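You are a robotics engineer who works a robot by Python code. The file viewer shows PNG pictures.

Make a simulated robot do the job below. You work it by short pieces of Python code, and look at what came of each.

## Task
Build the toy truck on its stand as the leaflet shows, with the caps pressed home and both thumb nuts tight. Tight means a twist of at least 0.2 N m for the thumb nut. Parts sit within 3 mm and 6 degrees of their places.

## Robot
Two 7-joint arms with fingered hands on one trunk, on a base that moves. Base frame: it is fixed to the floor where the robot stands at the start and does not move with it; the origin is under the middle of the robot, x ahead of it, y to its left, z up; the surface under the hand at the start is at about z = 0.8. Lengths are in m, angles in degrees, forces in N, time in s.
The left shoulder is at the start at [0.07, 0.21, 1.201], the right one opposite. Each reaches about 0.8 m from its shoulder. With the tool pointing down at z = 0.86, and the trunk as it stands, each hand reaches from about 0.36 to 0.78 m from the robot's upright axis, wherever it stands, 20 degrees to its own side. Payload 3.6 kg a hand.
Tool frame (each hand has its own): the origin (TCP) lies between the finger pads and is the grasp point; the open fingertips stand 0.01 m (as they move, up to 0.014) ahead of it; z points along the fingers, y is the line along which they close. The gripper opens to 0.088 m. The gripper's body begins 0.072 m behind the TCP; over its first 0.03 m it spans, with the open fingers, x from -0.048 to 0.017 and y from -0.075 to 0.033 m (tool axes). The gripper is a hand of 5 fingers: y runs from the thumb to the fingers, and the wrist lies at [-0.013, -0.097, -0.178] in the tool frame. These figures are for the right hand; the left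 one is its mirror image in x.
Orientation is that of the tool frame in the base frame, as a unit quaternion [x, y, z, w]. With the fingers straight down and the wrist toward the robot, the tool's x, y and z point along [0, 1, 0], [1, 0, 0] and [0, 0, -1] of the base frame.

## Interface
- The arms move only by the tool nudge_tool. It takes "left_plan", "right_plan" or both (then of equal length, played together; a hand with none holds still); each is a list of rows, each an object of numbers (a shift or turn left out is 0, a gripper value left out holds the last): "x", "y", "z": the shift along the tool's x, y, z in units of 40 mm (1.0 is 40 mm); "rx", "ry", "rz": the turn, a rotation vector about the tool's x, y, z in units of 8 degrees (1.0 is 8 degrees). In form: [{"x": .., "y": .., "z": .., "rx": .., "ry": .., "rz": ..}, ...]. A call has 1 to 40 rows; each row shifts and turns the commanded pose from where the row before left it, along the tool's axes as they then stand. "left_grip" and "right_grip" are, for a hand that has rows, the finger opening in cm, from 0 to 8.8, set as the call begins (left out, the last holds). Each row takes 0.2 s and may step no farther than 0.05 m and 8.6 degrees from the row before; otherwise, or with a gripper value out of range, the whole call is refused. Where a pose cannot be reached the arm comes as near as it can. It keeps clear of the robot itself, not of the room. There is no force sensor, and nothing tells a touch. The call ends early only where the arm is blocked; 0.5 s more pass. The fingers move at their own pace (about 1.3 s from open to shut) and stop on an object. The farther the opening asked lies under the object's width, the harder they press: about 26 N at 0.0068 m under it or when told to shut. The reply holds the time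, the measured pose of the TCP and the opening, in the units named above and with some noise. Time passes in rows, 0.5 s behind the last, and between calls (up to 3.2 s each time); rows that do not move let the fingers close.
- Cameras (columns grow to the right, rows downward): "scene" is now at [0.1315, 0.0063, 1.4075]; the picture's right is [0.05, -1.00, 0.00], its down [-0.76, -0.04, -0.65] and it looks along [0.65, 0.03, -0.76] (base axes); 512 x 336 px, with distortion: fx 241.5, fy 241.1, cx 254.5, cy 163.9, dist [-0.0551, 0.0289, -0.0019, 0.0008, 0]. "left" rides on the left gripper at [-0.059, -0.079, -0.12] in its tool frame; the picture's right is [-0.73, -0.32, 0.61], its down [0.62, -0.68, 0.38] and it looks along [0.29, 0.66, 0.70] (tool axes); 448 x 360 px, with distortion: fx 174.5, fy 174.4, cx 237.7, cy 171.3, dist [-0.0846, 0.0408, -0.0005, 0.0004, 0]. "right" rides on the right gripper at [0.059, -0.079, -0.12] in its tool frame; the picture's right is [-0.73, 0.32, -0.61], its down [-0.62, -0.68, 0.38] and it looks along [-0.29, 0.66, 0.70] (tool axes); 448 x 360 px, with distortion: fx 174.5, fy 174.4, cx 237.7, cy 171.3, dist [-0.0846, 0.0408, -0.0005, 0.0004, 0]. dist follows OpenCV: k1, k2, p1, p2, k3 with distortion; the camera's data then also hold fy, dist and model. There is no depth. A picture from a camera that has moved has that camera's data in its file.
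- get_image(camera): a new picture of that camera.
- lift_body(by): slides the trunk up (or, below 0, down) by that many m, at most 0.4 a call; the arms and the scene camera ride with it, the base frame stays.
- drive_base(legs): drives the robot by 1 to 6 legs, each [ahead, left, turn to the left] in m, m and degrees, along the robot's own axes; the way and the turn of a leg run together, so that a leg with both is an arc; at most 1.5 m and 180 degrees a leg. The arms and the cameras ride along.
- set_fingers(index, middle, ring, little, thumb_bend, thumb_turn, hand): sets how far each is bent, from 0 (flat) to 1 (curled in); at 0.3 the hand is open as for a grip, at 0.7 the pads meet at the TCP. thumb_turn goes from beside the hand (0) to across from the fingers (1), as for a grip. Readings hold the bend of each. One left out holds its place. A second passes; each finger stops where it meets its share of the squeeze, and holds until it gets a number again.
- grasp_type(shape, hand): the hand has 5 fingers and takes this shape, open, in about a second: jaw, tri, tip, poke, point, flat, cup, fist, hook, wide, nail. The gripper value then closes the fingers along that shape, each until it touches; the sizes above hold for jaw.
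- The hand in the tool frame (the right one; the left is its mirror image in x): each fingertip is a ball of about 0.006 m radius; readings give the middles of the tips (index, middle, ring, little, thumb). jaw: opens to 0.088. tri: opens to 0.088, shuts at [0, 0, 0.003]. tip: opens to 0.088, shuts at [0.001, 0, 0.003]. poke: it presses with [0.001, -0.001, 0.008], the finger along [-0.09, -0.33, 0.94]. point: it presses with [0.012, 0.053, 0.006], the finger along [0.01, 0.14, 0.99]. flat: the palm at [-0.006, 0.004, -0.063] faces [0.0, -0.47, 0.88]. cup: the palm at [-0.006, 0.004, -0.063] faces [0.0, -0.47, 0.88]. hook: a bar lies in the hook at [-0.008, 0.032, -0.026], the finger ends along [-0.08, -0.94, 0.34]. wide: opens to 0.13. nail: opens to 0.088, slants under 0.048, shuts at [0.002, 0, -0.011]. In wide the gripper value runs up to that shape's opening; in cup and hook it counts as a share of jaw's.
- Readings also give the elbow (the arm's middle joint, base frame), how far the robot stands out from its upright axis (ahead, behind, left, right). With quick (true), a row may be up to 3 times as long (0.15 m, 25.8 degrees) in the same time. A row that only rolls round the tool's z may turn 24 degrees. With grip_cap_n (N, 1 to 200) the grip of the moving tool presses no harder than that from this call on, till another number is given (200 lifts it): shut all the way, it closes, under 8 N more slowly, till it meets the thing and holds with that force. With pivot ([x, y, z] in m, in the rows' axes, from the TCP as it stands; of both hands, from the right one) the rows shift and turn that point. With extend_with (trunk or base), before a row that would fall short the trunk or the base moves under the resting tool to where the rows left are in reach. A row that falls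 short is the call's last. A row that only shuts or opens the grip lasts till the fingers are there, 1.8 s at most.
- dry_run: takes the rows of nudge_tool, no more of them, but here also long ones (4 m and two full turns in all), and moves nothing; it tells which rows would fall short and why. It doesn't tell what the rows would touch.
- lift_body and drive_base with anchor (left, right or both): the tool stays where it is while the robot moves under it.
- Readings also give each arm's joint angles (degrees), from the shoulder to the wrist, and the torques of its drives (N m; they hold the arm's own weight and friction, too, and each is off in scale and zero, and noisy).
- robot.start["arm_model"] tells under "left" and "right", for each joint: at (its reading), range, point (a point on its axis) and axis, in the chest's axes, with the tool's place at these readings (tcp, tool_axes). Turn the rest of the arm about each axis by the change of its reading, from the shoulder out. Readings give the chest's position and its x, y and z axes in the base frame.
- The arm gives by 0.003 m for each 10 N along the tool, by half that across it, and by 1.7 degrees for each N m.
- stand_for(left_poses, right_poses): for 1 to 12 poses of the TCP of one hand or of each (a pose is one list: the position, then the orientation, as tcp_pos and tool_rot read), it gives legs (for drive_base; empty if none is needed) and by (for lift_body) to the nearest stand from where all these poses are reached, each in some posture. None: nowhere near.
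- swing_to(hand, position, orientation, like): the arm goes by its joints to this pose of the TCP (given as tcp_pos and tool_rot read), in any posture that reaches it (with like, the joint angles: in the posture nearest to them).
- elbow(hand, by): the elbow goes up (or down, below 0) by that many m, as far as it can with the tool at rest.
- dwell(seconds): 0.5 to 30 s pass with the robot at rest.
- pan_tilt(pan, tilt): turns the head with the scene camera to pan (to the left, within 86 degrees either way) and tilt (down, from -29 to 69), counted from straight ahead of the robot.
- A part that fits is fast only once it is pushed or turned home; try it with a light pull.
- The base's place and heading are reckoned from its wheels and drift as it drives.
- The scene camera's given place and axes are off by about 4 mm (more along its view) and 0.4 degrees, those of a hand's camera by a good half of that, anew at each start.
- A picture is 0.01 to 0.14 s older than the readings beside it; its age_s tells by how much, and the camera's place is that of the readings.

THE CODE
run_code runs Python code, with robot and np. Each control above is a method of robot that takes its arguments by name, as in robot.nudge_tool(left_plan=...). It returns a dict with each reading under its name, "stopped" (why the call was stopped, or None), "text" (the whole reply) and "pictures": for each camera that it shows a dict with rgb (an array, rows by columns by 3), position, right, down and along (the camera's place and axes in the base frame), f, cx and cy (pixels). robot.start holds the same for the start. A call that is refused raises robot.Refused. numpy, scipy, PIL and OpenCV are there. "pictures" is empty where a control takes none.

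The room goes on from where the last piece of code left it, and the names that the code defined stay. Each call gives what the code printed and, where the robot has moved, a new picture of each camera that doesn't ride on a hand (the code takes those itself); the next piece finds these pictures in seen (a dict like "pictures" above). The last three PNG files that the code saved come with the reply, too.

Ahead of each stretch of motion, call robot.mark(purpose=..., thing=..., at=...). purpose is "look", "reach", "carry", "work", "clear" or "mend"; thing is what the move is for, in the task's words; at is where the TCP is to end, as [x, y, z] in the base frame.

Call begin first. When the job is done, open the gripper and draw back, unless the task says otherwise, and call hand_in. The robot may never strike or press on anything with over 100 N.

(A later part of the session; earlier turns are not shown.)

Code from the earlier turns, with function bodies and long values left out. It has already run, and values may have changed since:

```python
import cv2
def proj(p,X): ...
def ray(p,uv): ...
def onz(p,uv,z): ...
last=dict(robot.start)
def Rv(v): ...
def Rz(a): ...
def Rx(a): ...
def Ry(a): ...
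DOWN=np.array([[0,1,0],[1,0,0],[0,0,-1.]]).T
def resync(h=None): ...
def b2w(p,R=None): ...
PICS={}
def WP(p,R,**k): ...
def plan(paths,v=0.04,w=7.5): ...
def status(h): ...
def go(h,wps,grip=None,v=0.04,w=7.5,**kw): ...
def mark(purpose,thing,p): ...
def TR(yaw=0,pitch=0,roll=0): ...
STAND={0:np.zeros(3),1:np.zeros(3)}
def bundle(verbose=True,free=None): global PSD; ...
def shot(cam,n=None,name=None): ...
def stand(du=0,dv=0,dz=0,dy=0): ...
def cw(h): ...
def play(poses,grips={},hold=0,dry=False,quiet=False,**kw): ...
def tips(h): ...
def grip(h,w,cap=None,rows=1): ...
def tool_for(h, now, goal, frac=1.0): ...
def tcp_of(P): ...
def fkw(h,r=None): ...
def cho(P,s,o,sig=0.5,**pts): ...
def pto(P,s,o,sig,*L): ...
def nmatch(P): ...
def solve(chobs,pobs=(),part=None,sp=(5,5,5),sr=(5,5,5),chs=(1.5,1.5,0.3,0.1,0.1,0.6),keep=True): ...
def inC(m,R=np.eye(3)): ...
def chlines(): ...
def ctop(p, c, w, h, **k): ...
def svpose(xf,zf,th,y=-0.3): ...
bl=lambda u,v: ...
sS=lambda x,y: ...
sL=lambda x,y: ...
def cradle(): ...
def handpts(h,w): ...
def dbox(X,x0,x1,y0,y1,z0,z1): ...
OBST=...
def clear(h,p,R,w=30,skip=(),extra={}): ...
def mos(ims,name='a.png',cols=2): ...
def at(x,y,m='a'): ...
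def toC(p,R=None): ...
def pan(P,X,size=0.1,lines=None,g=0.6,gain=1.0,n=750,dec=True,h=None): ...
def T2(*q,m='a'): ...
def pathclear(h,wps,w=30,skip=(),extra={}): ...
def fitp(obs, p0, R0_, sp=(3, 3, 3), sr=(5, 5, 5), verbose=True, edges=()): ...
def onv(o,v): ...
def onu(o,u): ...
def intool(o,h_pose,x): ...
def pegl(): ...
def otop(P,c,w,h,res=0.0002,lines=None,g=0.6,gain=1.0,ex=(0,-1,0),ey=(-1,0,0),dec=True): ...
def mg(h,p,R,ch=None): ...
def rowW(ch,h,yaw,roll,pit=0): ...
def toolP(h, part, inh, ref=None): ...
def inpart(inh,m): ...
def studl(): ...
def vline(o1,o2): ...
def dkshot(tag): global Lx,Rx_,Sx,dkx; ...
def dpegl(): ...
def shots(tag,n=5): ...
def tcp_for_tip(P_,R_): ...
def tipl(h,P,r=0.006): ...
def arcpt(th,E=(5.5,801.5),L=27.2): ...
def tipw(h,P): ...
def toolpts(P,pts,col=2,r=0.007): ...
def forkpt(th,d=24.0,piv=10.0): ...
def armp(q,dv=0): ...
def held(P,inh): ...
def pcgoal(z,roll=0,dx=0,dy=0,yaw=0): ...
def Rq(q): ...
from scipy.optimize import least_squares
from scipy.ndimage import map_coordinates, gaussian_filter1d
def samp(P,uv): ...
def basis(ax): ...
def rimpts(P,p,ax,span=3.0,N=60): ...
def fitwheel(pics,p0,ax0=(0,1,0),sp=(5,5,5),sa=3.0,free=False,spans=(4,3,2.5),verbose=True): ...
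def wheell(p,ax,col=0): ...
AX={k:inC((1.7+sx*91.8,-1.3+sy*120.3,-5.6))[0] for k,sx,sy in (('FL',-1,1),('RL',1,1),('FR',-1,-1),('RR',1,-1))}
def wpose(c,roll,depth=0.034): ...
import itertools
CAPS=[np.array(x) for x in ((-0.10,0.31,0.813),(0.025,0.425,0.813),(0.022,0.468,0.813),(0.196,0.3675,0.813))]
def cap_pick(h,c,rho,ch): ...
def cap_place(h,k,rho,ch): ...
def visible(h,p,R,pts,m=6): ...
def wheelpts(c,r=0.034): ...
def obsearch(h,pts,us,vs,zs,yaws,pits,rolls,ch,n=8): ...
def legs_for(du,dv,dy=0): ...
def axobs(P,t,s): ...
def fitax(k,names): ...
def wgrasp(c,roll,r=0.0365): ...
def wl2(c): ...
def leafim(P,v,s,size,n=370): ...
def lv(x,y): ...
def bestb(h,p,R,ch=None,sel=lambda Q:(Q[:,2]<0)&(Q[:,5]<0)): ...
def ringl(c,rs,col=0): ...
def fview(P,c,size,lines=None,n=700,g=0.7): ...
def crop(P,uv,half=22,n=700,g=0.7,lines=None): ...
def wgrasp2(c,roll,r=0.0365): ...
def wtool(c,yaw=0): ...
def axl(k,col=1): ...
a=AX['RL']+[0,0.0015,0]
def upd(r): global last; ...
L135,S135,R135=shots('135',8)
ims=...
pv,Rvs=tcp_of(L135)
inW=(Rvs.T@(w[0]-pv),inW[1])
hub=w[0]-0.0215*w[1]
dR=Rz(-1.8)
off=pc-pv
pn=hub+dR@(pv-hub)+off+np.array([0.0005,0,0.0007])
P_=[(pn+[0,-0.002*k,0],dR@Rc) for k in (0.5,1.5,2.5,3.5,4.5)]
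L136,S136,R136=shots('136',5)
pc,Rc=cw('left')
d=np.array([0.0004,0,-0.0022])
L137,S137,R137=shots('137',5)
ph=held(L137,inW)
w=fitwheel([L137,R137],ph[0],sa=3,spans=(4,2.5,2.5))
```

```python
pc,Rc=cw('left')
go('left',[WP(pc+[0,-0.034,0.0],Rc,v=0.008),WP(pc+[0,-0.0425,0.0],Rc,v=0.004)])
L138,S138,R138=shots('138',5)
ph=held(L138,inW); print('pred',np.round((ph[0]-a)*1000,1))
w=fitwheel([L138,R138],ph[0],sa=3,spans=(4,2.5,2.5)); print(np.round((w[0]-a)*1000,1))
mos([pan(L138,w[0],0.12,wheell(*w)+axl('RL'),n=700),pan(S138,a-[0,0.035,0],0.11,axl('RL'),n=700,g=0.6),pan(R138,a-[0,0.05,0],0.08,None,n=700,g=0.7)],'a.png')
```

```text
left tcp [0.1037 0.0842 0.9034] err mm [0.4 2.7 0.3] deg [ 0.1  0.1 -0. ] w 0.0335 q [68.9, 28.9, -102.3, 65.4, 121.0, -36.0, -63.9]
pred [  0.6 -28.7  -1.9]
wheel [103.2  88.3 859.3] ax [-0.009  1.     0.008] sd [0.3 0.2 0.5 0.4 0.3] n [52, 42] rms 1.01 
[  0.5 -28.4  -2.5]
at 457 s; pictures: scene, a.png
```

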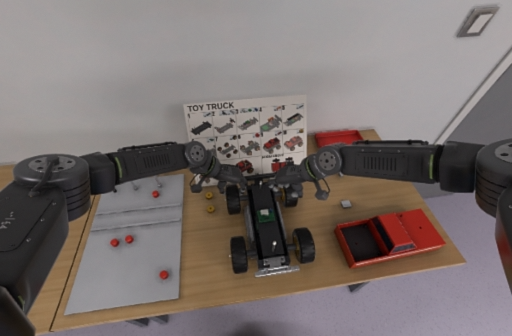

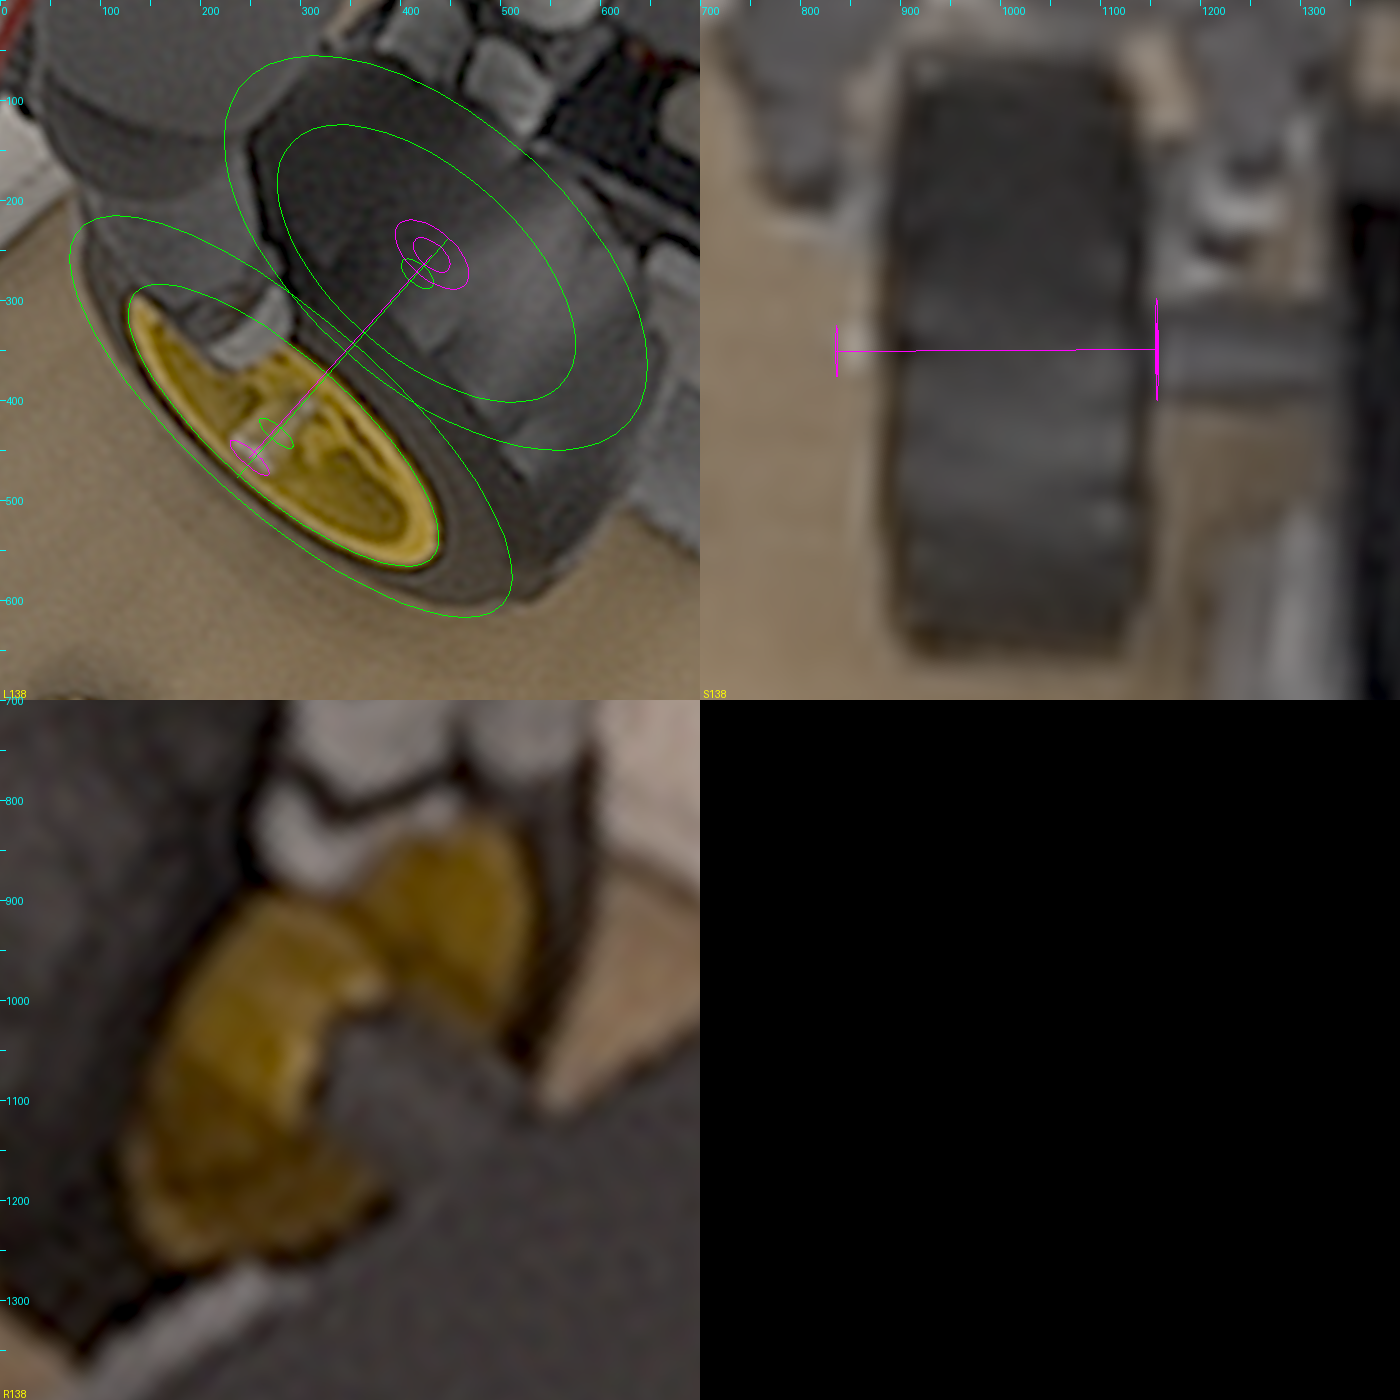

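```python
OBST.update(wRL=[57,149,66,111,815,907])
def capR(h,spin,tilt=90):
    s=1 if h=='left' else -1
    return Ry(spin)@Rx(-s*tilt)@DOWN
print(np.round(capR('right',60),2))
for k,h in (('FR','right'),('RR','right'),('FL','left'),('RL','left')):
    s=np.sign(AX[k][1])
    print(k,[(sp,clear(h,AX[k]+[0,s*0.0,0],capR(h,sp),20,skip=('w'+k,'axF','axR'))) for sp in (0,30,45,60,75,90)])
rows=[]
for du,dv,dz,dy in itertools.product((0.0,0.05),(0.06,0.12,0.18),(-0.12,-0.22),(0,12,24)):
    ch=stand(du,dv,dz,dy)
    rp=[max(mg('right',c,TR(y),ch) for y in (45,75,105)) for c in CAPS[:3]]
    lp=[max(mg('left',c,TR(y),ch) for y in (0,-45,-90)) for c in CAPS[1:]]
    pl={k:[mg(h,AX[k],capR(h,sp),ch) for sp in (30,60,80)] for k,h in (('FR','right'),('RR','right'),('FL','left'),('RL','left'))}
    print(du,dv,dz,dy,'R',rp,'L',lp,pl)
```

```text
[[ 0.87  0.5  -0.  ]
 [ 0.    0.    1.  ]
 [ 0.5  -0.87 -0.  ]]
FR [(0, (-36, 'body', 20)), (30, (-4, 'body', 20)), (45, (6, 'cab', 21)), (60, (9, 'body', 17)), (75, (12, 'body', 17)), (90, (15, 'body', 19))]
RR [(0, (-13, 'body', 21)), (30, (6, 'table', 8)), (45, (6, 'table', 8)), (60, (9, 'table', 8)), (75, (14, 'table', 7)), (90, (16, 'table', 6))]
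FL [(0, (2, 'table', 21)), (30, (7, 'table', 8)), (45, (7, 'table', 8)), (60, (10, 'table', 8)), (75, (16, 'table', 7)), (90, (18, 'table', 6))]
RL [(0, (2, 'table', 21)), (30, (-6, 'nuts', 8)), (45, (-6, 'nuts', 8)), (60, (-1, 'nuts', 8)), (75, (3, 'nuts', 7)), (90, (5, 'nuts', 6))]
0.0 0.06 -0.12 0 R [23, -99, -99] L [37, 41, 46] {'FR': [29, 29, 23], 'RR': [1, -99, -99], 'FL': [26, 22, 24], 'RL': [58, 58, 50]}
0.0 0.06 -0.12 12 R [34, 4, -10] L [44, 47, 42] {'FR': [27, 29, 25], 'RR': [20, 17, 6], 'FL': [33, 30, 32], 'RL': [49, 49, 44]}
0.0 0.06 -0.12 24 R [44, 23, 13] L [50, 50, 27] {'FR': [22, 20, 17], 'RR': [21, 19, 11], 'FL': [40, 38, 40], 'RL': [31, 31, 26]}
0.0 0.06 -0.22 0 R [23, -10, -99] L [26, 30, 44] {'FR': [31, 28, 21], 'RR': [23, 16, 2], 'FL': [8, 7, 10], 'RL': [41, 44, 50]}
0.0 0.06 -0.22 12 R [34, 9, -2] L [34, 37, 42] {'FR': [29, 26, 22], 'RR': [26, 19, 10], 'FL': [15, 15, 19], 'RL': [52, 55, 45]}
0.0 0.06 -0.22 24 R [33, 28, 19] L [43, 42, 38] {'FR': [17, 16, 12], 'RR': [25, 20, 12], 'FL': [23, 24, 27], 'RL': [39, 37, 33]}
0.0 0.12 -0.12 0 R [33, 1, -11] L [41, 37, 49] {'FR': [20, 20, 15], 'RR': [-99, -99, -99], 'FL': [30, 26, 28], 'RL': [55, 56, 53]}
0.0 0.12 -0.12 12 R [42, 18, 9] L [41, 42, 39] {'FR': [19, 20, 17], 'RR': [-3, -99, -99], 'FL': [37, 34, 33], 'RL': [41, 40, 37]}
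0.0 0.12 -0.12 24 R [36, 36, 27] L [49, 49, 24] {'FR': [16, 16, 13], 'RR': [9, 8, -5], 'FL': [41, 40, 36], 'RL': [22, 21, 15]}
0.0 0.12 -0.22 0 R [33, 5, -5] L [32, 28, 44] {'FR': [23, 20, 14], 'RR': [12, 2, -99], 'FL': [13, 11, 14], 'RL': [45, 42, 46]}
0.0 0.12 -0.22 12 R [36, 22, 13] L [32, 32, 43] {'FR': [21, 18, 13], 'RR': [17, 10, -2], 'FL': [20, 20, 23], 'RL': [45, 46, 43]}
0.0 0.12 -0.22 24 R [25, 39, 31] L [40, 42, 32] {'FR': [13, 14, 14], 'RR': [16, 12, 2], 'FL': [28, 29, 25], 'RL': [30, 28, 24]}
0.0 0.18 -0.12 0 R [39, 14, 6] L [44, 42, 48] {'FR': [10, 11, 5], 'RR': [-99, -99, -99], 'FL': [36, 33, 34], 'RL': [47, 47, 46]}
0.0 0.18 -0.12 12 R [40, 30, 22] L [40, 39, 37] {'FR': [10, 11, 7], 'RR': [-99, -99, -99], 'FL': [37, 36, 30], 'RL': [31, 30, 27]}
0.0 0.18 -0.12 24 R [30, 46, 39] L [47, 48, 16] {'FR': [7, 10, 7], 'RR': [-99, -99, -99], 'FL': [31, 31, 29], 'RL': [11, 9, -99]}
0.0 0.18 -0.22 0 R [38, 16, 8] L [36, 33, 45] {'FR': [14, 12, 5], 'RR': [-99, -99, -99], 'FL': [19, 18, 21], 'RL': [46, 39, 40]}
0.0 0.18 -0.22 12 R [29, 33, 25] L [36, 33, 43] {'FR': [13, 11, 4], 'RR': [2, -99, -99], 'FL': [27, 27, 31], 'RL': [36, 36, 33]}
0.0 0.18 -0.22 24 R [19, 42, 41] L [40, 39, 25] {'FR': [7, 8, 5], 'RR': [4, -2, -19], 'FL': [32, 28, 24], 'RL': [20, 18, 13]}
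0.05 0.06 -0.12 0 R [25, -7, -24] L [40, 35, 54] {'FR': [29, 30, 26], 'RR': [22, 19, 9], 'FL': [21, 16, 17], 'RL': [47, 46, 50]}
0.05 0.06 -0.12 12 R [34, 9, -2] L [37, 37, 50] {'FR': [27, 28, 26], 'RR': [24, 23, 15], 'FL': [26, 22, 24], 'RL': [55, 55, 52]}
0.05 0.06 -0.12 24 R [36, 26, 17] L [42, 45, 40] {'FR': [16, 15, 11], 'RR': [24, 23, 16], 'FL': [32, 29, 32], 'RL': [39, 38, 35]}
0.05 0.06 -0.22 0 R [23, -4, -15] L [27, 21, 44] {'FR': [31, 29, 23], 'RR': [27, 21, 12], 'FL': [2, -1, 2], 'RL': [30, 32, 37]}
0.05 0.06 -0.22 12 R [34, 13, 3] L [30, 26, 44] {'FR': [22, 18, 14], 'RR': [28, 23, 15], 'FL': [8, 7, 10], 'RL': [40, 43, 48]}
0.05 0.06 -0.22 24 R [25, 29, 21] L [32, 35, 43] {'FR': [12, 19, 20], 'RR': [27, 23, 16], 'FL': [15, 15, 18], 'RL': [45, 43, 40]}
0.05 0.12 -0.12 0 R [34, 7, -3] L [38, 41, 53] {'FR': [20, 22, 18], 'RR': [9, 6, -99], 'FL': [25, 20, 21], 'RL': [51, 50, 46]}
0.05 0.12 -0.12 12 R [37, 22, 13] L [40, 38, 49] {'FR': [18, 21, 19], 'RR': [14, 12, 4], 'FL': [31, 27, 29], 'RL': [45, 46, 44]}
0.05 0.12 -0.12 24 R [28, 38, 30] L [39, 41, 36] {'FR': [13, 15, 7], 'RR': [14, 14, 7], 'FL': [37, 34, 32], 'RL': [30, 29, 26]}
0.05 0.12 -0.22 0 R [32, 9, 0] L [28, 28, 44] {'FR': [22, 21, 16], 'RR': [18, 13, 1], 'FL': [7, 4, 6], 'RL': [34, 36, 30]}
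0.05 0.12 -0.22 12 R [26, 24, 16] L [33, 31, 44] {'FR': [18, 12, 7], 'RR': [19, 15, 6], 'FL': [13, 12, 15], 'RL': [45, 39, 40]}
0.05 0.12 -0.22 24 R [16, 39, 32] L [33, 30, 43] {'FR': [8, 13, 14], 'RR': [18, 14, 7], 'FL': [20, 20, 23], 'RL': [35, 34, 31]}
0.05 0.18 -0.12 0 R [39, 18, 10] L [36, 37, 51] {'FR': [11, 13, 9], 'RR': [-99, -99, -99], 'FL': [32, 27, 28], 'RL': [42, 44, 40]}
0.05 0.18 -0.12 12 R [30, 33, 26] L [42, 41, 49] {'FR': [10, 13, 10], 'RR': [-99, -99, -99], 'FL': [37, 34, 32], 'RL': [35, 36, 34]}
0.05 0.18 -0.12 24 R [21, 44, 40] L [39, 38, 31] {'FR': [6, 9, 4], 'RR': [-1, -1, -99], 'FL': [33, 32, 30], 'RL': [20, 19, 15]}
0.05 0.18 -0.22 0 R [29, 20, 12] L [25, 26, 44] {'FR': [13, 13, 8], 'RR': [6, -2, -99], 'FL': [14, 12, 14], 'RL': [40, 34, 27]}
0.05 0.18 -0.22 12 R [19, 35, 28] L [34, 35, 43] {'FR': [12, 6, 3], 'RR': [9, 4, -7], 'FL': [21, 20, 22], 'RL': [37, 36, 36]}
0.05 0.18 -0.22 24 R [10, 41, 40] L [36, 34, 37] {'FR': [3, 6, 6], 'RR': [8, 4, -4], 'FL': [28, 27, 26], 'RL': [25, 24, 21]}
at 457 s; pictures: none, as the robot has not moved
```

```python
def cyl(c,r,z0,z1,col=0):
    a_=np.linspace(0,2*np.pi,37)[:,None]; C_=np.cos(a_)*np.array([1.,0,0])+np.sin(a_)*np.array([0,1.,0])
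    return [(np.array([c[0],c[1],z])+r*C_,col) for z in (z0,z1)]
c4=np.array([0.196,0.3675,0.815])
ims=[pan(PICS[n_],c4,0.045,cyl(c4,0.01,0.805,0.824),n=370,g=0.7) for n_ in ('L122','L54','L112','R108')]
ims+=[pan(PICS[n_],[0.225,0.39,0.85],0.16,None,n=370,g=0.7) for n_ in ('L122','L112','R122','S138')]
ims+=[pan(PICS[n_],c,0.045,cyl(c,0.01,0.805,0.824),n=370,g=0.7) for c,ns in ((CAPS[0],('S138','R122')),(CAPS[1],('S138','L5')),(CAPS[2],('S138','L5')),(CAPS[1],('R122',)),(CAPS[2],('R122',))) for n_ in ns]
mos(ims,'a.png',cols=4)
S112=PICS['S112']
print([np.round(onz(S112,np.array(q),0.03),2).tolist() for q in ((135,322),(158,316),(358,283),(230,334))], np.round(b2w(np.array(last['chest position'])),3))
```

```text
[[-0.09, 0.63, 0.03], [-0.08, 0.52, 0.03], [-0.08, -0.52, 0.03], [-0.2, 0.18, 0.03]] [-0.453  0.113  1.327]
at 457 s; pictures: a.png
```

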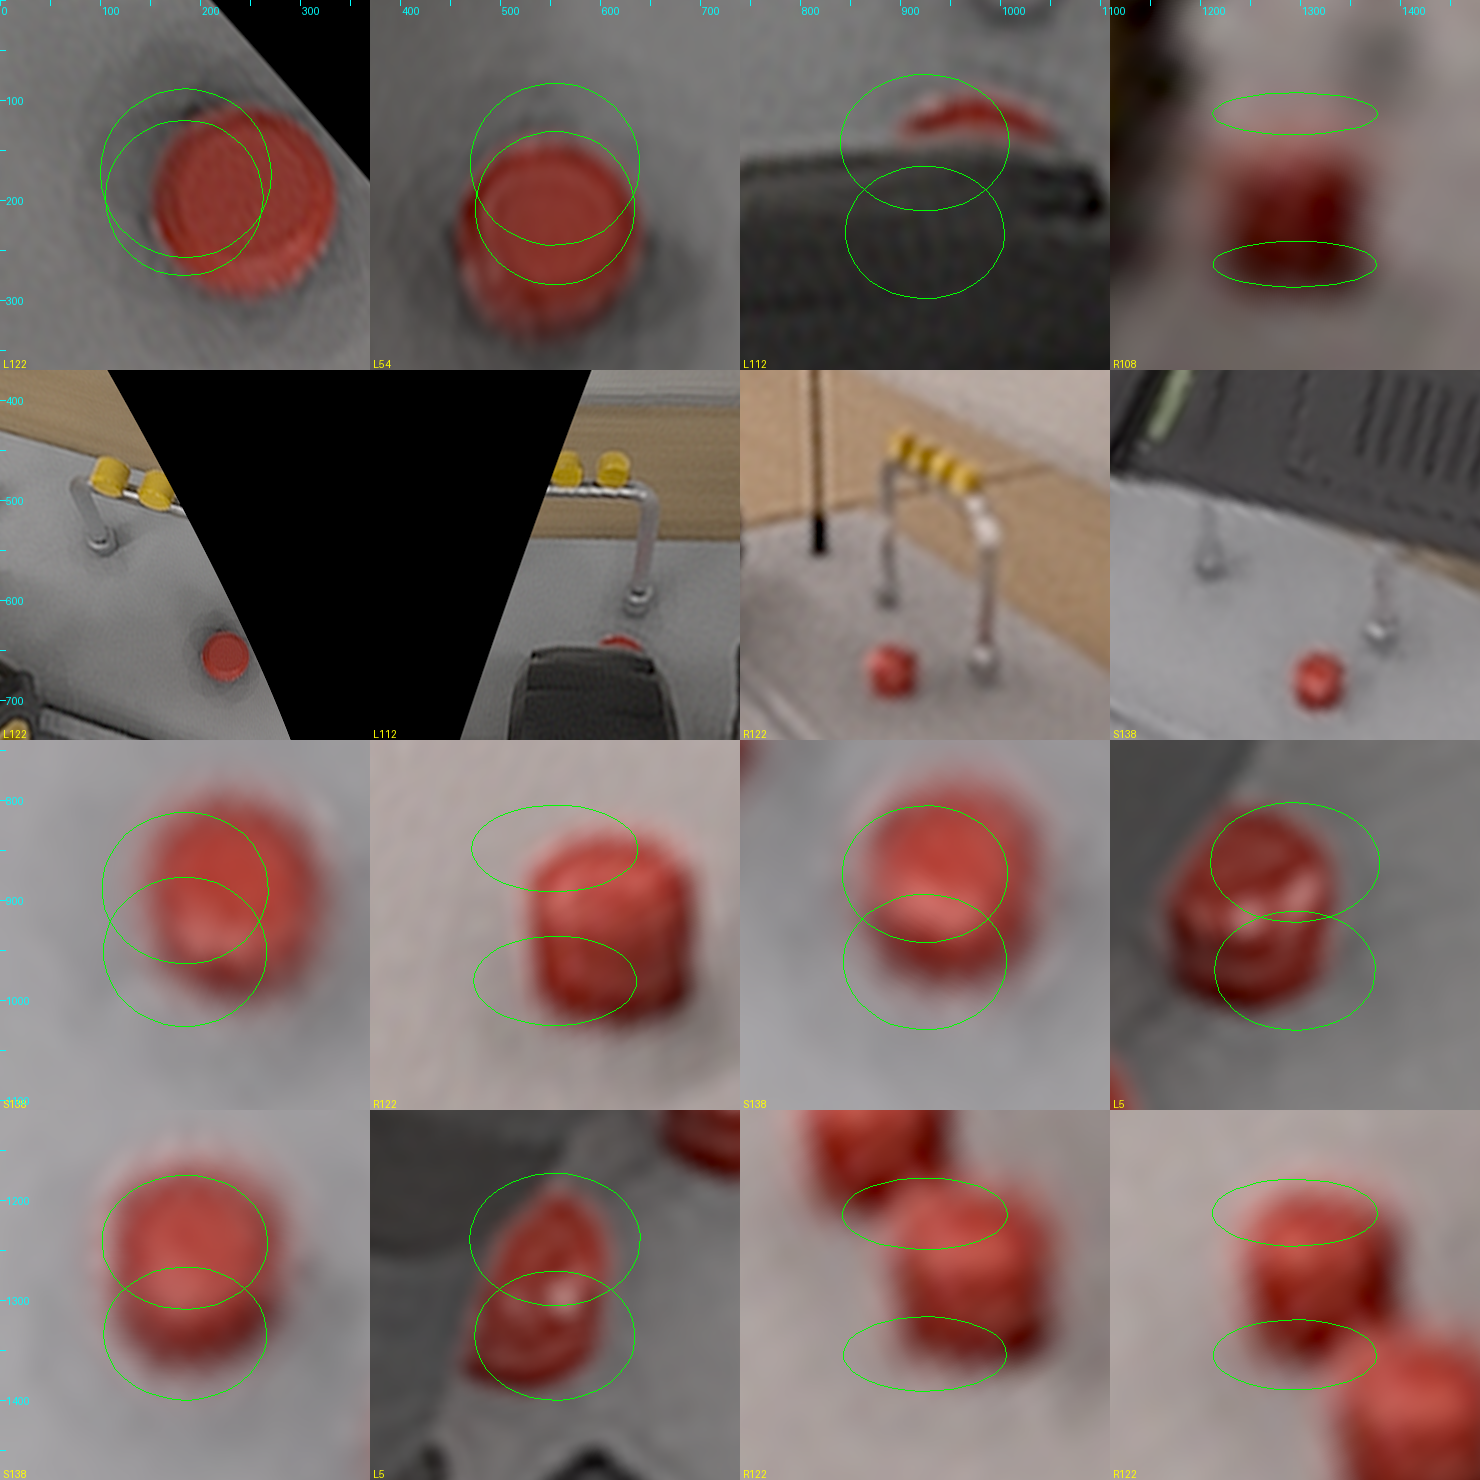

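```python
CP=dict(R=10.0,H=16.0,c=2.0)
_a=np.linspace(0,2*np.pi,48,endpoint=False)
def capmodel(R=None,H=None,c=None):
    R=CP['R'] if R is None else R; H=CP['H'] if H is None else H; c=CP['c'] if c is None else c
    return np.concatenate([np.c_[r*np.cos(_a),r*np.sin(_a),np.full(48,z)] for r,z in ((R,0),(R,H-c),(R-c,H))])/1000
def redness(c): return c[:,0]-(c[:,1]+c[:,2])/2-0.22*c[:,0]
def redf(c): return (c[:,0]-c[:,1])
def silpts(P,X,span,col=redf,occ=None,N=48,thr=18):
    uv=proj(P,X); hull=cv2.convexHull(uv.astype(np.float32))[:,0,:].astype(float); cen=hull.mean(0)
    E=np.roll(hull,-1,0)-hull; Ln=np.linalg.norm(E,axis=1); cum=np.r_[0,np.cumsum(Ln)]; out=[]; H,Wd=P['rgb'].shape[:2]
    for s in np.linspace(0,cum[-1],N,endpoint=False):
        i=min(np.searchsorted(cum,s,side='right')-1,len(E)-1); q=hull[i]+E[i]*(s-cum[i])/Ln[i]; n=np.array([E[i][1],-E[i][0]])/Ln[i]
        if n@(q-cen)<0: n=-n
        if not(4<q[0]<Wd-5 and 4<q[1]<H-5): continue
        if occ is not None and occ(P,q): continue
        d=np.arange(-span-2,span+2.01,0.25); y=col(samp(P,q+d[:,None]*n)); g=-np.gradient(gaussian_filter1d(y,1.5)); g[:8]=0; g[-8:]=0; j=int(g.argmax())
        if j<=8 or j>=len(d)-9: continue
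        yi=y[j-8:j].max(); yo=y[j:j+9].min()
        if yi-yo<thr: continue
        m=(yi+yo)/2; k=[t for t in range(j-6,j+6) if y[t]>=m>y[t+1]]
        if not k: continue
        t=k[0]; out.append((q+(d[t]+0.25*(y[t]-m)/(y[t]-y[t+1]))*n,n))
    return out
def fitcap(pics,p0,R0=np.eye(3),sp=(5,5,1),sr=0.01,free=False,spans=(4,3,2),occ=None,verbose=True,sig=0.5):
    x=np.zeros(8); s0=(CP['R'],CP['H'],CP['c']); p0=np.array(p0,float); sp=np.array(sp,float)
    def un(x): return p0+x[:3]/1000,R0@Rv(np.array([x[3],x[4],0])),capmodel(s0[0]+x[5],s0[1]+x[6],s0[2]+x[7])
    for span in spans:
        p,R,M=un(x); obs=[(P,silpts(P,M@R.T+p,span,occ=occ)) for P in pics]
        def f(x):
            p,R,M=un(x); o=[]
            for P,pts in obs:
                if not pts: continue
                uv=proj(P,M@R.T+p); Nn=np.array([q[1] for q in pts]); Q=np.array([q[0] for q in pts])
                per=np.hypot(sig,0.0006*P['f']/np.linalg.norm(p-P['position'])*0)*max(1,np.sqrt(48/(np.ptp(uv,axis=0).mean()*2)))
                o.append(((uv@Nn.T).max(0)-(Q*Nn).sum(1))/per)
            return np.concatenate(o+[x[:3]/sp,x[3:5]/sr,x[5:]/(2 if free else 0.001)])
        r=least_squares(f,x,loss='soft_l1',f_scale=0.7,diff_step=None); x=r.x
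    p,R,M=un(x); sd=np.sqrt(np.diag(np.linalg.inv(r.jac.T@r.jac)))
    if verbose: print('cap',np.round(p*1000,1),'ax',np.round(R[:,2],3),'sd',np.round(sd[:5],1),'n',[len(o[1]) for o in obs],'rms',round(float(np.sqrt(np.mean(r.fun**2))),2),np.round(np.array(s0)+x[5:],1) if free else '')
    return p,R
def capl(p,R=np.eye(3),col=0):
    M=capmodel()@R.T+p; return [(np.r_[M[48*k:48*k+48],M[48*k:48*k+1]],col) for k in range(3)]
G=lambda *n:[PICS[k] for k in n]
r4=fitcap(G('L122','L54','R108','R122','S138','L127'),[0.194,0.361,0.805],free=True,sp=(5,5,2),spans=(6,4,3,2))
r1=fitcap(G('S138','R122','R112','S112','L109'),[-0.095,0.306,0.805],free=True,sp=(5,5,2),spans=(5,4,3,2))
r2=fitcap(G('S138','R122','S112','L5','S104'),[0.03,0.427,0.805],free=True,sp=(5,5,2),spans=(5,4,3,2))
r3=fitcap(G('S138','S112','S104','R122'),[0.023,0.47,0.805],sp=(5,5,0.5),spans=(5,4,3,2))
mos([pan(PICS[n_],r[0]+[0,0,0.008],0.045,capl(r[0]),n=370,g=0.7) for r,ns in ((r4,('L122','L54','R108','S138')),(r1,('S138','R122','R112','L109')),(r2,('S138','R122','L5')),(r3,('S138',))) for n_ in ns],'b.png',cols=4)
print('legs',T2((102,543),(888,600),(1210,565)),T2((638,602),(983,660),(1380,635)),'lamps',T2((110,476),(905,445)),T2((614,467),(968,478)))
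```

```text
cap [193.3 360.7 811.3] ax [ 0. -0.  1.] sd [0.1 0.1 0.8 0.  0. ] n [48, 48, 48, 48, 48, 0] rms 0.68 [10.  10.5 -0.9]
cap [-93.3 308.8 807.2] ax [ 0. -0.  1.] sd [0.2 0.4 0.4 0.  0. ] n [48, 48, 48, 48, 0] rms 0.26 [ 9.7 15.8  2.5]
cap [ 30.4 426.8 807.5] ax [-0. -0.  1.] sd [0.2 0.2 0.5 0.  0. ] n [48, 48, 48, 48, 45] rms 0.5 [ 9.6 15.9  2.7]
cap [ 25.7 471.2 805.7] ax [ 0. -0.  1.] sd [0.4 0.6 0.7 0.  0. ] n [48, 43, 48, 42] rms 0.47 
legs (array([0.2327, 0.4387, 0.809 ]), [array([ 0.2, -0.3]), array([ 0.2, -0.1]), array([0.1, 0.3])]) (array([0.2299, 0.3501, 0.8148]), [array([-0.4, -0. ]), array([-0.2,  0. ]), array([-0.1, -0.1])]) lamps (array([0.2322, 0.4208, 0.8902]), [array([ 0.1, -0. ]), array([-0., -0.])]) (array([0.2326, 0.3671, 0.8911]), [array([ 0.5, -0.2]), array([ 0.2, -0. ])])
at 457 s; pictures: b.png
```

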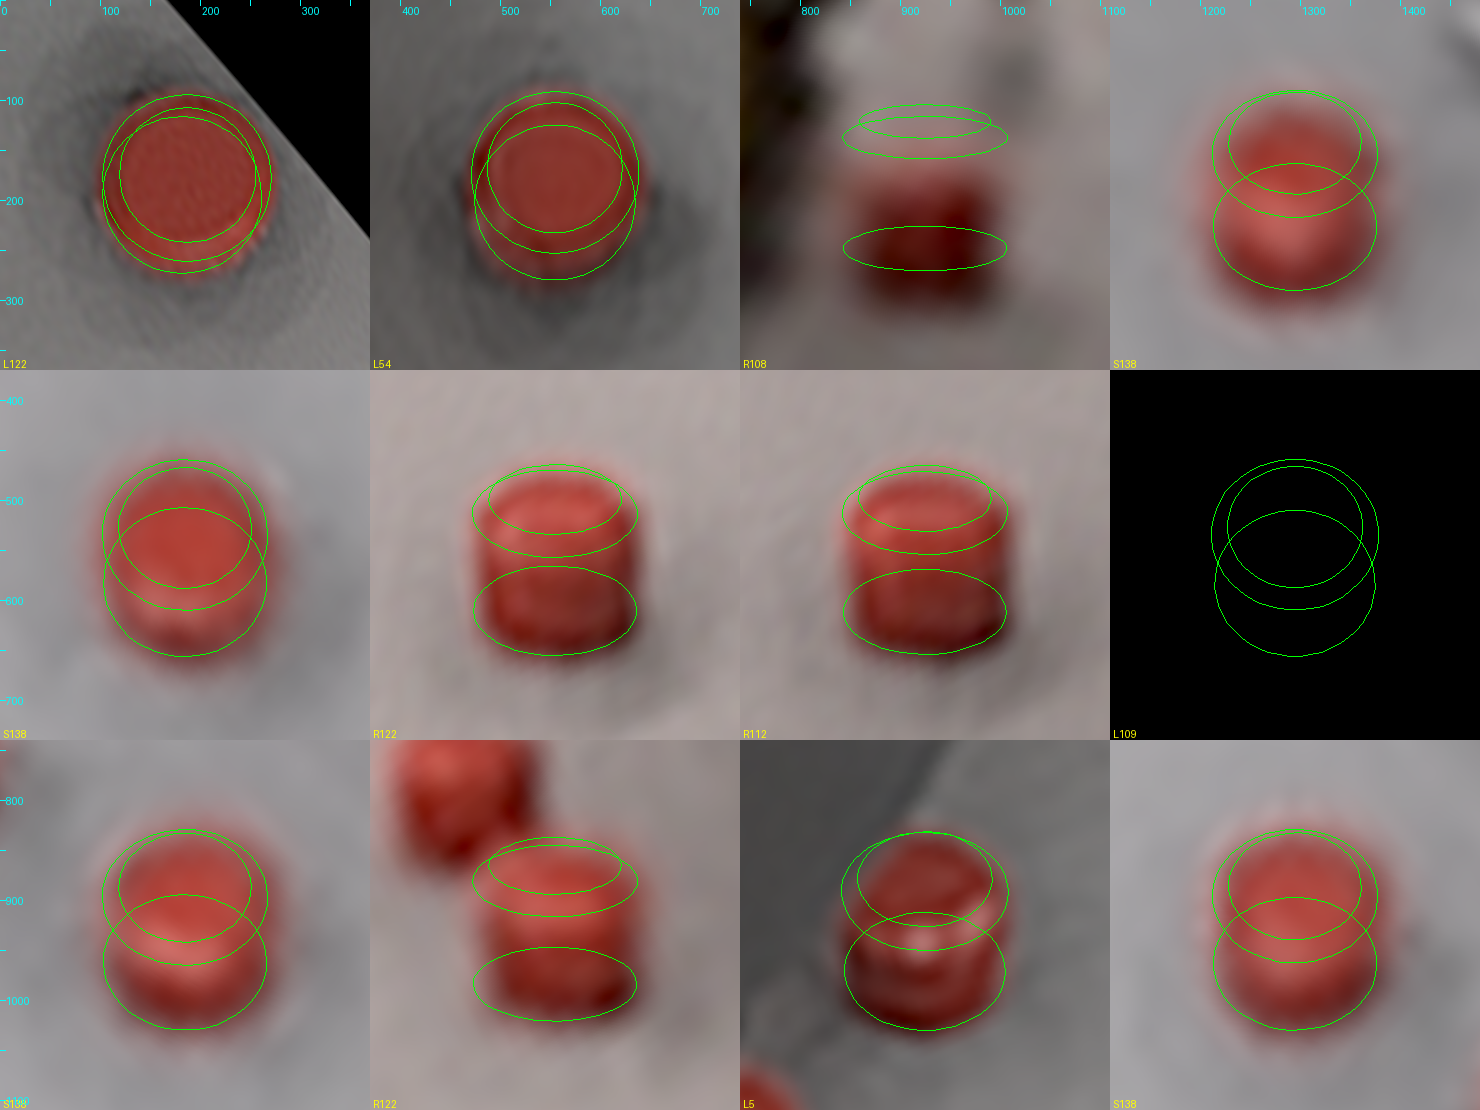

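```python
CP.update(R=9.9,H=17.0,c=2.5)
CAPS=[np.array(x)/1000 for x in ((-93.3,308.8,805.8),(30.4,426.8,805.8),(25.7,471.2,805.8),(193.3,360.7,805.8))]
OBST.pop('rollbar'); OBST.update(rb1=[227,236,346,354,800,884],rb2=[228,237,435,443,800,884],rbT=[225,240,346,443,876,898],mat=[-160,290,255,560,790,805])
c=CAPS[3]+[0,0,0.012]
for yaw in (45,60,75,90): print(yaw,clear('left',c,TR(yaw),32,skip=('table','mat')),[bestb('left',c,TR(yaw),ch)[0] for ch in (None,stand(0.04,0.05,-0.12,22),stand(0.04,0.05,-0.06,22),stand(0.04,0.05,0,22))])
for dz in (-0.12,-0.08,-0.04):
  for du,dv,dy in ((0.04,0.05,22),(0.05,0.04,24),(0.06,0.06,20)):
    ch=stand(du,dv,dz,dy)
    rp=[[mg('right',c+[0,0,0.012],TR(y),ch) for y in (45,75,105)] for c in CAPS[:2]]
    lp=[[mg('left',c+[0,0,0.012],TR(y),ch) for y in (0,-45,-90)] for c in CAPS[2:3]]
    pl={k:[bestb(h,AX[k],capR(h,sp),ch)[0] for sp in (60,75,90)] for k,h in (('FR','right'),('RR','right'),('FL','left'),('RL','left'))}
    print(du,dv,dz,dy,'R',rp,'L',lp,pl)
print({k:[bestb('left',AX[k],capR('left',sp))[0] for sp in (60,75,90)] for k in ('FL','RL')})
```

```text
45 (-8, 'rbT', 6) [30, 20, 24, -99]
60 (-3, 'rbT', 6) [20, 15, 11, -99]
75 (4, 'rbT', 6) [-7, 10, -99, -99]
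90 (12, 'rbT', 6) [-99, -99, -99, -99]
0.04 0.05 -0.12 22 R [[18, 32, 41], [18, 20, 14]] L [[34, 47, 28]] {'FR': [18, 14, 9], 'RR': [24, 19, 12], 'FL': [29, 31, 34], 'RL': [41, 39, 36]}
0.05 0.04 -0.12 24 R [[16, 31, 39], [19, 22, 17]] L [[34, 48, 27]] {'FR': [24, 18, 12], 'RR': [26, 21, 14], 'FL': [28, 30, 33], 'RL': [41, 39, 36]}
0.06 0.06 -0.12 20 R [[16, 30, 38], [18, 21, 16]] L [[28, 41, 32]] {'FR': [19, 13, 11], 'RR': [24, 19, 12], 'FL': [26, 27, 30], 'RL': [45, 43, 41]}
0.04 0.05 -0.08 22 R [[19, 37, 42], [16, 18, 10]] L [[40, 53, 28]] {'FR': [6, 4, 21], 'RR': [22, 18, 11], 'FL': [37, 38, 41], 'RL': [38, 36, 32]}
0.05 0.04 -0.08 24 R [[17, 35, 42], [17, 19, 13]] L [[40, 53, 27]] {'FR': [9, 2, -4], 'RR': [25, 20, 14], 'FL': [36, 37, 40], 'RL': [38, 36, 32]}
0.06 0.06 -0.08 20 R [[17, 35, 41], [17, 19, 12]] L [[34, 47, 32]] {'FR': [3, 1, 20], 'RR': [22, 18, 11], 'FL': [33, 34, 37], 'RL': [42, 40, 37]}
0.04 0.05 -0.04 22 R [[20, 39, 40], [13, 14, -99]] L [[43, 55, 28]] {'FR': [22, 27, 24], 'RR': [20, 16, 7], 'FL': [45, 46, 48], 'RL': [33, 30, 20]}
0.05 0.04 -0.04 24 R [[19, 38, 41], [14, 16, 1]] L [[44, 55, 27]] {'FR': [16, 21, 26], 'RR': [22, 19, 12], 'FL': [44, 45, 48], 'RL': [34, 31, 22]}
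0.06 0.06 -0.04 20 R [[20, 38, 40], [14, 16, 6]] L [[41, 53, 32]] {'FR': [23, 27, 24], 'RR': [20, 16, 8], 'FL': [41, 42, 44], 'RL': [38, 36, 33]}
{'FL': [46, 46, 48], 'RL': [40, 36, 28]}
at 457 s; pictures: none, as the robot has not moved
```

```python
pc,Rc=cw('left')
mark('clear','wheel',pc+[0,0,0.025])
go('left',[WP(pc+[0,0,0.0005],Rc,v=0.0004),WP(pc+[0.0,0.002,0.028],Rc,v=0.012)],grip=5.5)
R4=TR(70,1.0,-7); g4=CAPS[3]+[0,0,0.0098]-R4[:,2]*0.0035
mark('reach','cap',g4)
upd(robot.drive_base(legs=legs_for(0.045,0.045,23),anchor='both')); print(last['robot x, y, heading'])
upd(robot.lift_body(by=-0.12,anchor='both'))
STAND[5]=STAND[4].copy(); CUR=5; resync(); status('left'); status('right')
L139,S139,R139=shots('139'); bundle(['S139','R139']); resync(); status('left')
wl=[WP([0.125,0.22,0.93],TR(-25,0,0)),WP(g4+[-0.012,-0.012,0.075],TR(60,1,-7)),WP(g4+[-0.003,0,0.025],R4,v=0.015)]
print([bestb('left',p,R)[0] for p,R in plan({'left':wl})['left']]); print(pathclear('left',wl,36,skip=('table','mat')))
go('left',wl,dry=True)
```

```text
left tcp [0.1025 0.0833 0.9308] err mm [-0.8 -0.2 -0.3] deg [ 0.1 -0.1 -0. ] w 0.0563 q [74.0, 31.3, -105.4, 71.3, 121.2, -35.4, -59.6]
[0.2036, 0.4262, -5.1]
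left tcp [0.1027 0.0909 0.931 ] err mm [0. 0. 0.] deg [0. 0. 0.] w 0.0563 q [82.9, -5.0, -99.5, 56.5, 119.2, -50.5, -51.8]
right tcp [ 0.0425 -0.0541  0.956 ] err mm [0. 0. 0.] deg [0. 0. 0.] w 0.0397 q [102.1, 89.7, -116.4, 120.2, 99.7, -43.6, -28.5]
scene [ 6.7  -2.29 -4.56  0.1   0.13 -0.39] +- [0.48 0.54 0.32 0.04 0.04 0.02]
left [ 1.3   1.24  2.49 -0.15  0.   -0.28] +- [0.2  0.2  0.2  0.03 0.02 0.02]
right [-0.22 -1.15 -2.32  0.01  0.23  0.48] +- [0.22 0.18 0.22 0.03 0.02 0.02]
{0: array([-0.  , -2.39, -0.37]), 2: array([-0.23,  0.21, -0.  ]), 3: array([-0.86,  3.03,  0.38]), 4: array([-0.99,  2.99,  0.25]), 5: array([-3.2 , -2.82, -0.38])}
S139 25 med 0.07 [-0.04  0.03  0.08 -0.   -0.    0.  ] []
R139 5 med 0.11 [ 0.02 -0.02 -0.19 -0.02  0.02 -0.01] []
left tcp [0.1015 0.0839 0.931 ] err mm [0. 0. 0.] deg [0. 0. 0.] w 0.0563 q [82.9, -5.0, -99.5, 56.5, 119.2, -50.5, -51.8]
[21, 25, 28, 31, 34, 36, 37, 38, 37, 36, 33, 30, 28, 26, 25, 22, 20, 18, 17, 16, 14, 13, 13, 13]
[(14, 'wRL', 9), (15, 'wRL', 1), (15, 'wRL', 1), (15, 'wRL', 0), (23, 'wRL', 0), (36, 'wRL', 0), (52, 'wRL', 0), (68, 'wRL', 0), (83, 'wRL', 2), (98, 'wRL', 0), (98, 'leaf', 0), (102, 'rbT', 16), (89, 'rbT', 3), (74, 'rbT', 3), (61, 'rbT', 3), (50, 'rbT', 3), (40, 'rbT', 2), (30, 'rbT', 2), (23, 'rbT', 2), (19, 'rbT', 2), (15, 'rbT', 4), (12, 'rbT', 4), (11, 'rbT', 4), (11, 'rbT', 4)]
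24 rows: every row is in reach
at 468 s; pictures: scene
```

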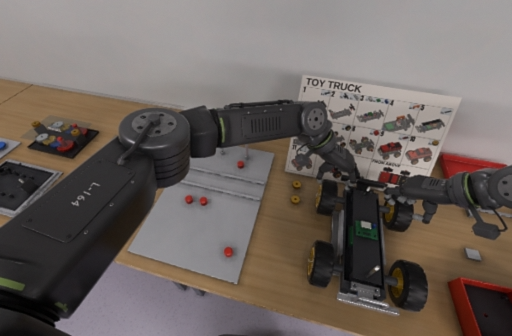

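```python
go('left',wl,grip=3.4)
L140,S140,R140=shots('140')
tips('left'); print(np.round(tipw('left',L140)*1000,1))
def tipocc(h,P0,r=0.0085):
    # hides outline points that lie behind a finger of hand h
    p,R=tcp_of(P0); T=np.array(P0['read'][h+'_fingertips']); B=[]
    for i in (0,1,4):
        s=np.sign(T[i][1])
        for d,rr in ((0,r if i==4 else r-0.0015),(0.007,r),(0.014,r+0.001),(0.022,r+0.002),(0.032,r+0.004)): B.append((p+R@(T[i]+d*np.array([0,s*0.55,-0.83])),rr))
    def occ(P,q,c=p+R[:,2]*0.004):
        d=ray(P,q); d=d/np.linalg.norm(d); dc=(c-P['position'])@d
        for X,rr in B:
            t=(X-P['position'])@d
            if t<dc+0.004 and np.linalg.norm(X-P['position']-t*d)<rr+0.0005: return True
        return False
    return occ
r4=fitcap([L140,S140,R140],CAPS[3],sp=(3,3,0.7),spans=(4,3,2),occ=tipocc('left',L140))
ln=capl(r4[0])+tipl('left',L140)
mos([pan(L140,CAPS[3]+[0,0,0.02],0.09,ln,n=700),pan(S140,CAPS[3]+[0,0,0.03],0.16,ln,n=700),pan(R140,CAPS[3]+[0,0,0.04],0.2,ln,n=700)],'a.png')
```

```text
left tcp [0.1916 0.362  0.8441] err mm [1.7 1.3 0. ] deg [-0.1  0.1 -0.4] w 0.0327 q [80.0, 1.5, -115.0, 52.0, 58.5, -75.8, 125.7]
tri 0.0327 bend [0.54, 0.55, 0.95, 0.96, 0.55, 1.0] tips [[-7.7, 23.4, 4.3], [7.3, 23.9, 2.9], [21.0, -5.7, -47.3], [30.8, -7.2, -51.9], [-0.3, -22.2, 2.9]]
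[[207.3 381.1 841.4]
 [184.3 340.9 841.1]]
cap [193.5 359.3 807.9] ax [0. 0. 1.] sd [0.2 0.6 0.9 0.  0. ] n [32, 40, 33] rms 0.8
at 474 s; pictures: scene, a.png
```

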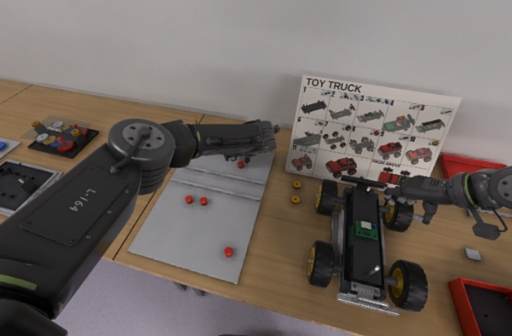

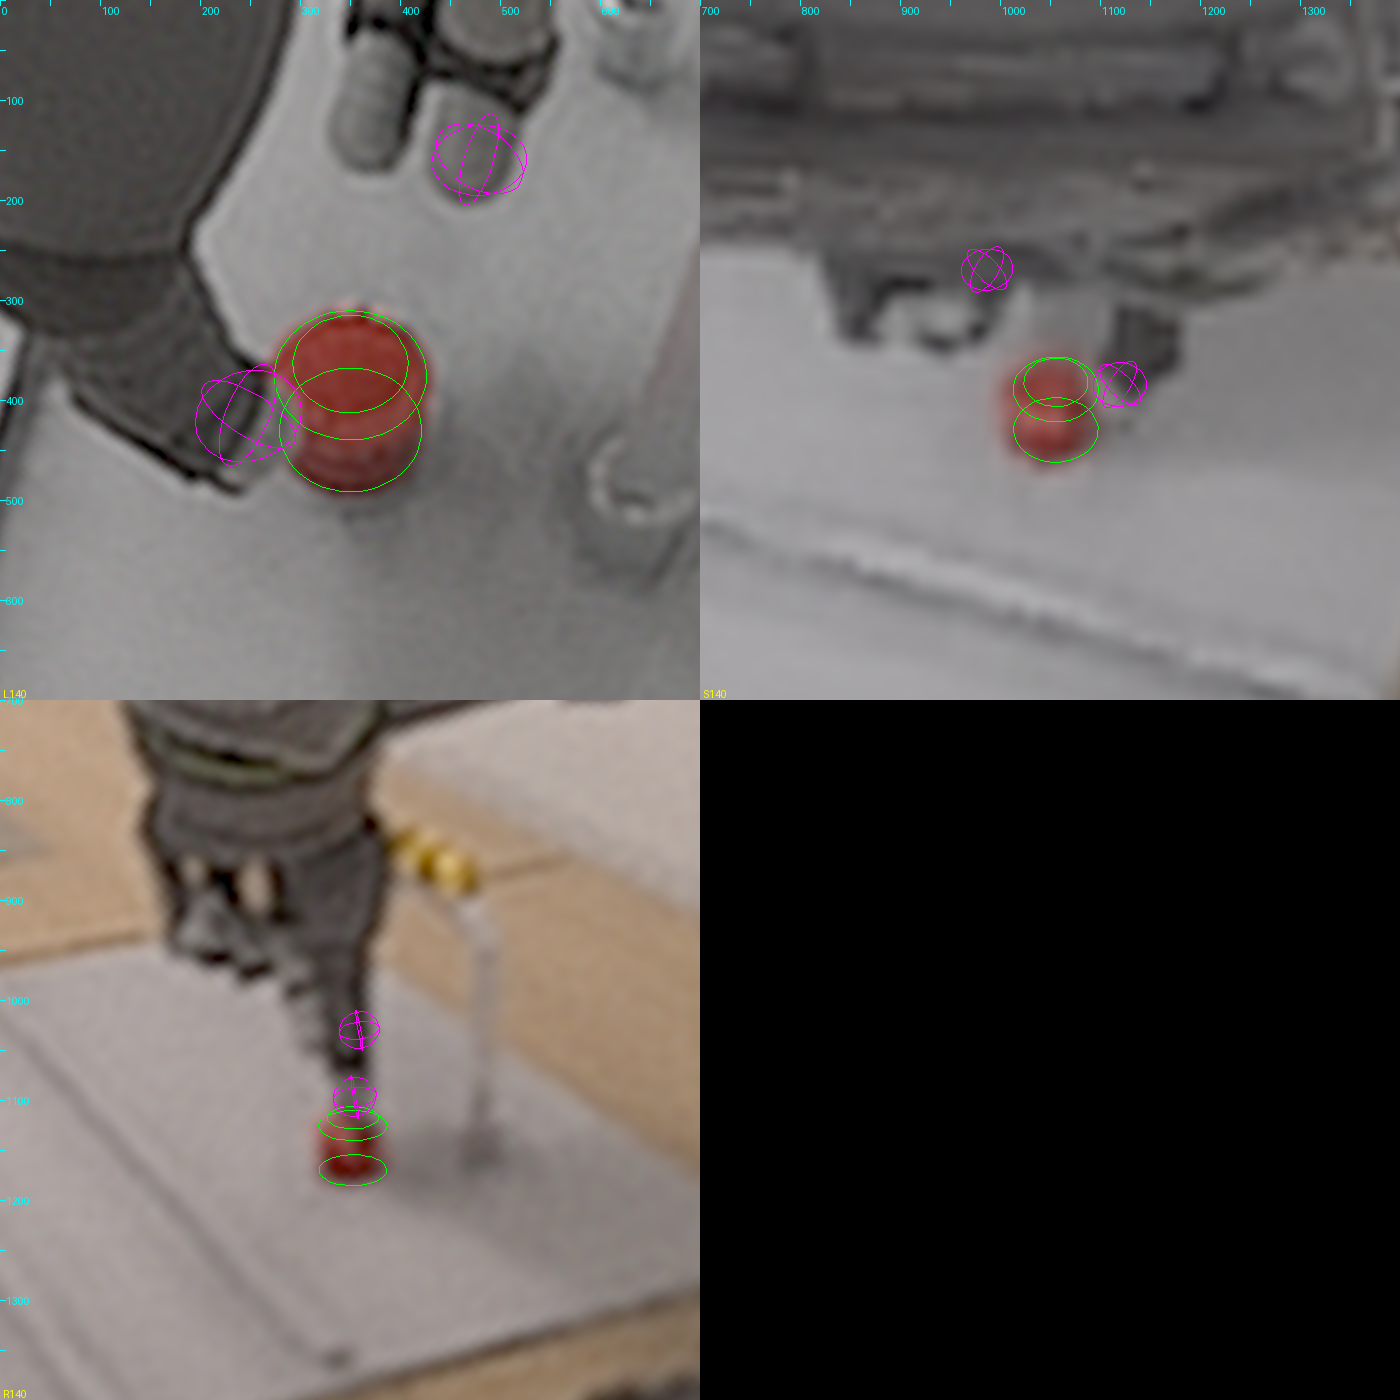

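```python
pc,Rc=cw('left')
go('left',[WP(pc+[0.0006,-0.003,-0.010],Rc),WP(pc+[0.0006,-0.0035,-0.025],Rc)],v=0.006)
grip('left',0,cap=9)
L141=shot('left',5,'L141'); print(np.round(tipw('left',L141)*1000,1))
r_=fitcap([L141],r4[0]-[0,0,0.001],sp=(3,3,0.3),spans=(4,3,2),occ=tipocc('left',L141))
pv,Rvs=tcp_of(L141); inK=(Rvs.T@(r_[0]-pv),Rvs.T@r_[1]); print(np.round(inK[0]*1000,1),np.round(inK[1][:,2],3))
mark('carry','cap',AX['RL']+[0,-0.004,0])
pc,Rc=cw('left')
go('left',[WP(pc+[-0.002,0,0.015],Rc)],v=0.006)
L142,S142,R142=shots('142'); tips('left')
ph=held(L142,inK)
r2_=fitcap([L142,R142],ph[0],ph[1],sp=(1,1,1),sr=5,spans=(3,2),occ=tipocc('left',L142))
mos([pan(L141,r_[0]+[0,0,0.008],0.05,capl(*r_),n=700),pan(L142,ph[0]+[0,0,0.008],0.05,capl(*ph)+capl(*r2_,col=1),n=700),pan(R142,ph[0]+[0,0,0.008],0.08,capl(*ph),n=700),pan(L142,ph[0]+[0,0,0.008],0.05,None,n=700)],'a.png')
```

```text
left tcp [0.1931 0.3603 0.819 ] err mm [ 2.2  3.4 -0.1] deg [-0.1  0.1 -0.4] w 0.0327 q [76.4, -1.2, -115.1, 45.9, 57.2, -73.3, 124.6]
left tcp [0.193  0.36   0.8189] err mm [ 2.2  3.1 -0.2] deg [-0.1  0.1 -0.4] w 0.0141 q [76.3, -1.2, -115.1, 45.8, 57.2, -73.3, 124.6]
tri 0.0141 bend [0.64, 0.63, 0.99, 0.99, 0.63, 1.0] tips [[-8.0, 12.3, 4.1], [6.6, 13.2, 2.6], [19.9, -6.3, -50.5], [29.7, -7.3, -55.6], [0.6, -14.4, 1.9]]
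[[204.6 368.9 816.4]
 [187.1 346.9 817.1]]
cap [192.9 359.9 807.2] ax [-0.  0.  1.] sd [0.2 0.6 0.7 0.  0. ] n [27] rms 0.87 
[ 0.9 -0.4 12.1] [-0.123  0.018 -0.992]
left tcp [0.1892 0.3573 0.8329] err mm [ 0.3  0.4 -1.2] deg [-0.1  0.1 -0.4] w 0.0146 q [78.3, 0.5, -114.4, 50.1, 57.2, -75.3, 125.5]
tri 0.0146 bend [0.64, 0.63, 1.0, 1.0, 0.63, 1.0] tips [[-7.2, 12.5, 2.6], [7.4, 12.8, 2.9], [20.9, -5.4, -55.1], [31.2, -4.7, -59.7], [-0.6, -15.3, 2.8]]
cap [191.  358.6 820.8] ax [-0.051 -0.006  0.999] sd [0.2 0.7 0.8 4.4 2.2] n [24, 12] rms 0.85
at 478 s; pictures: scene, a.png
```

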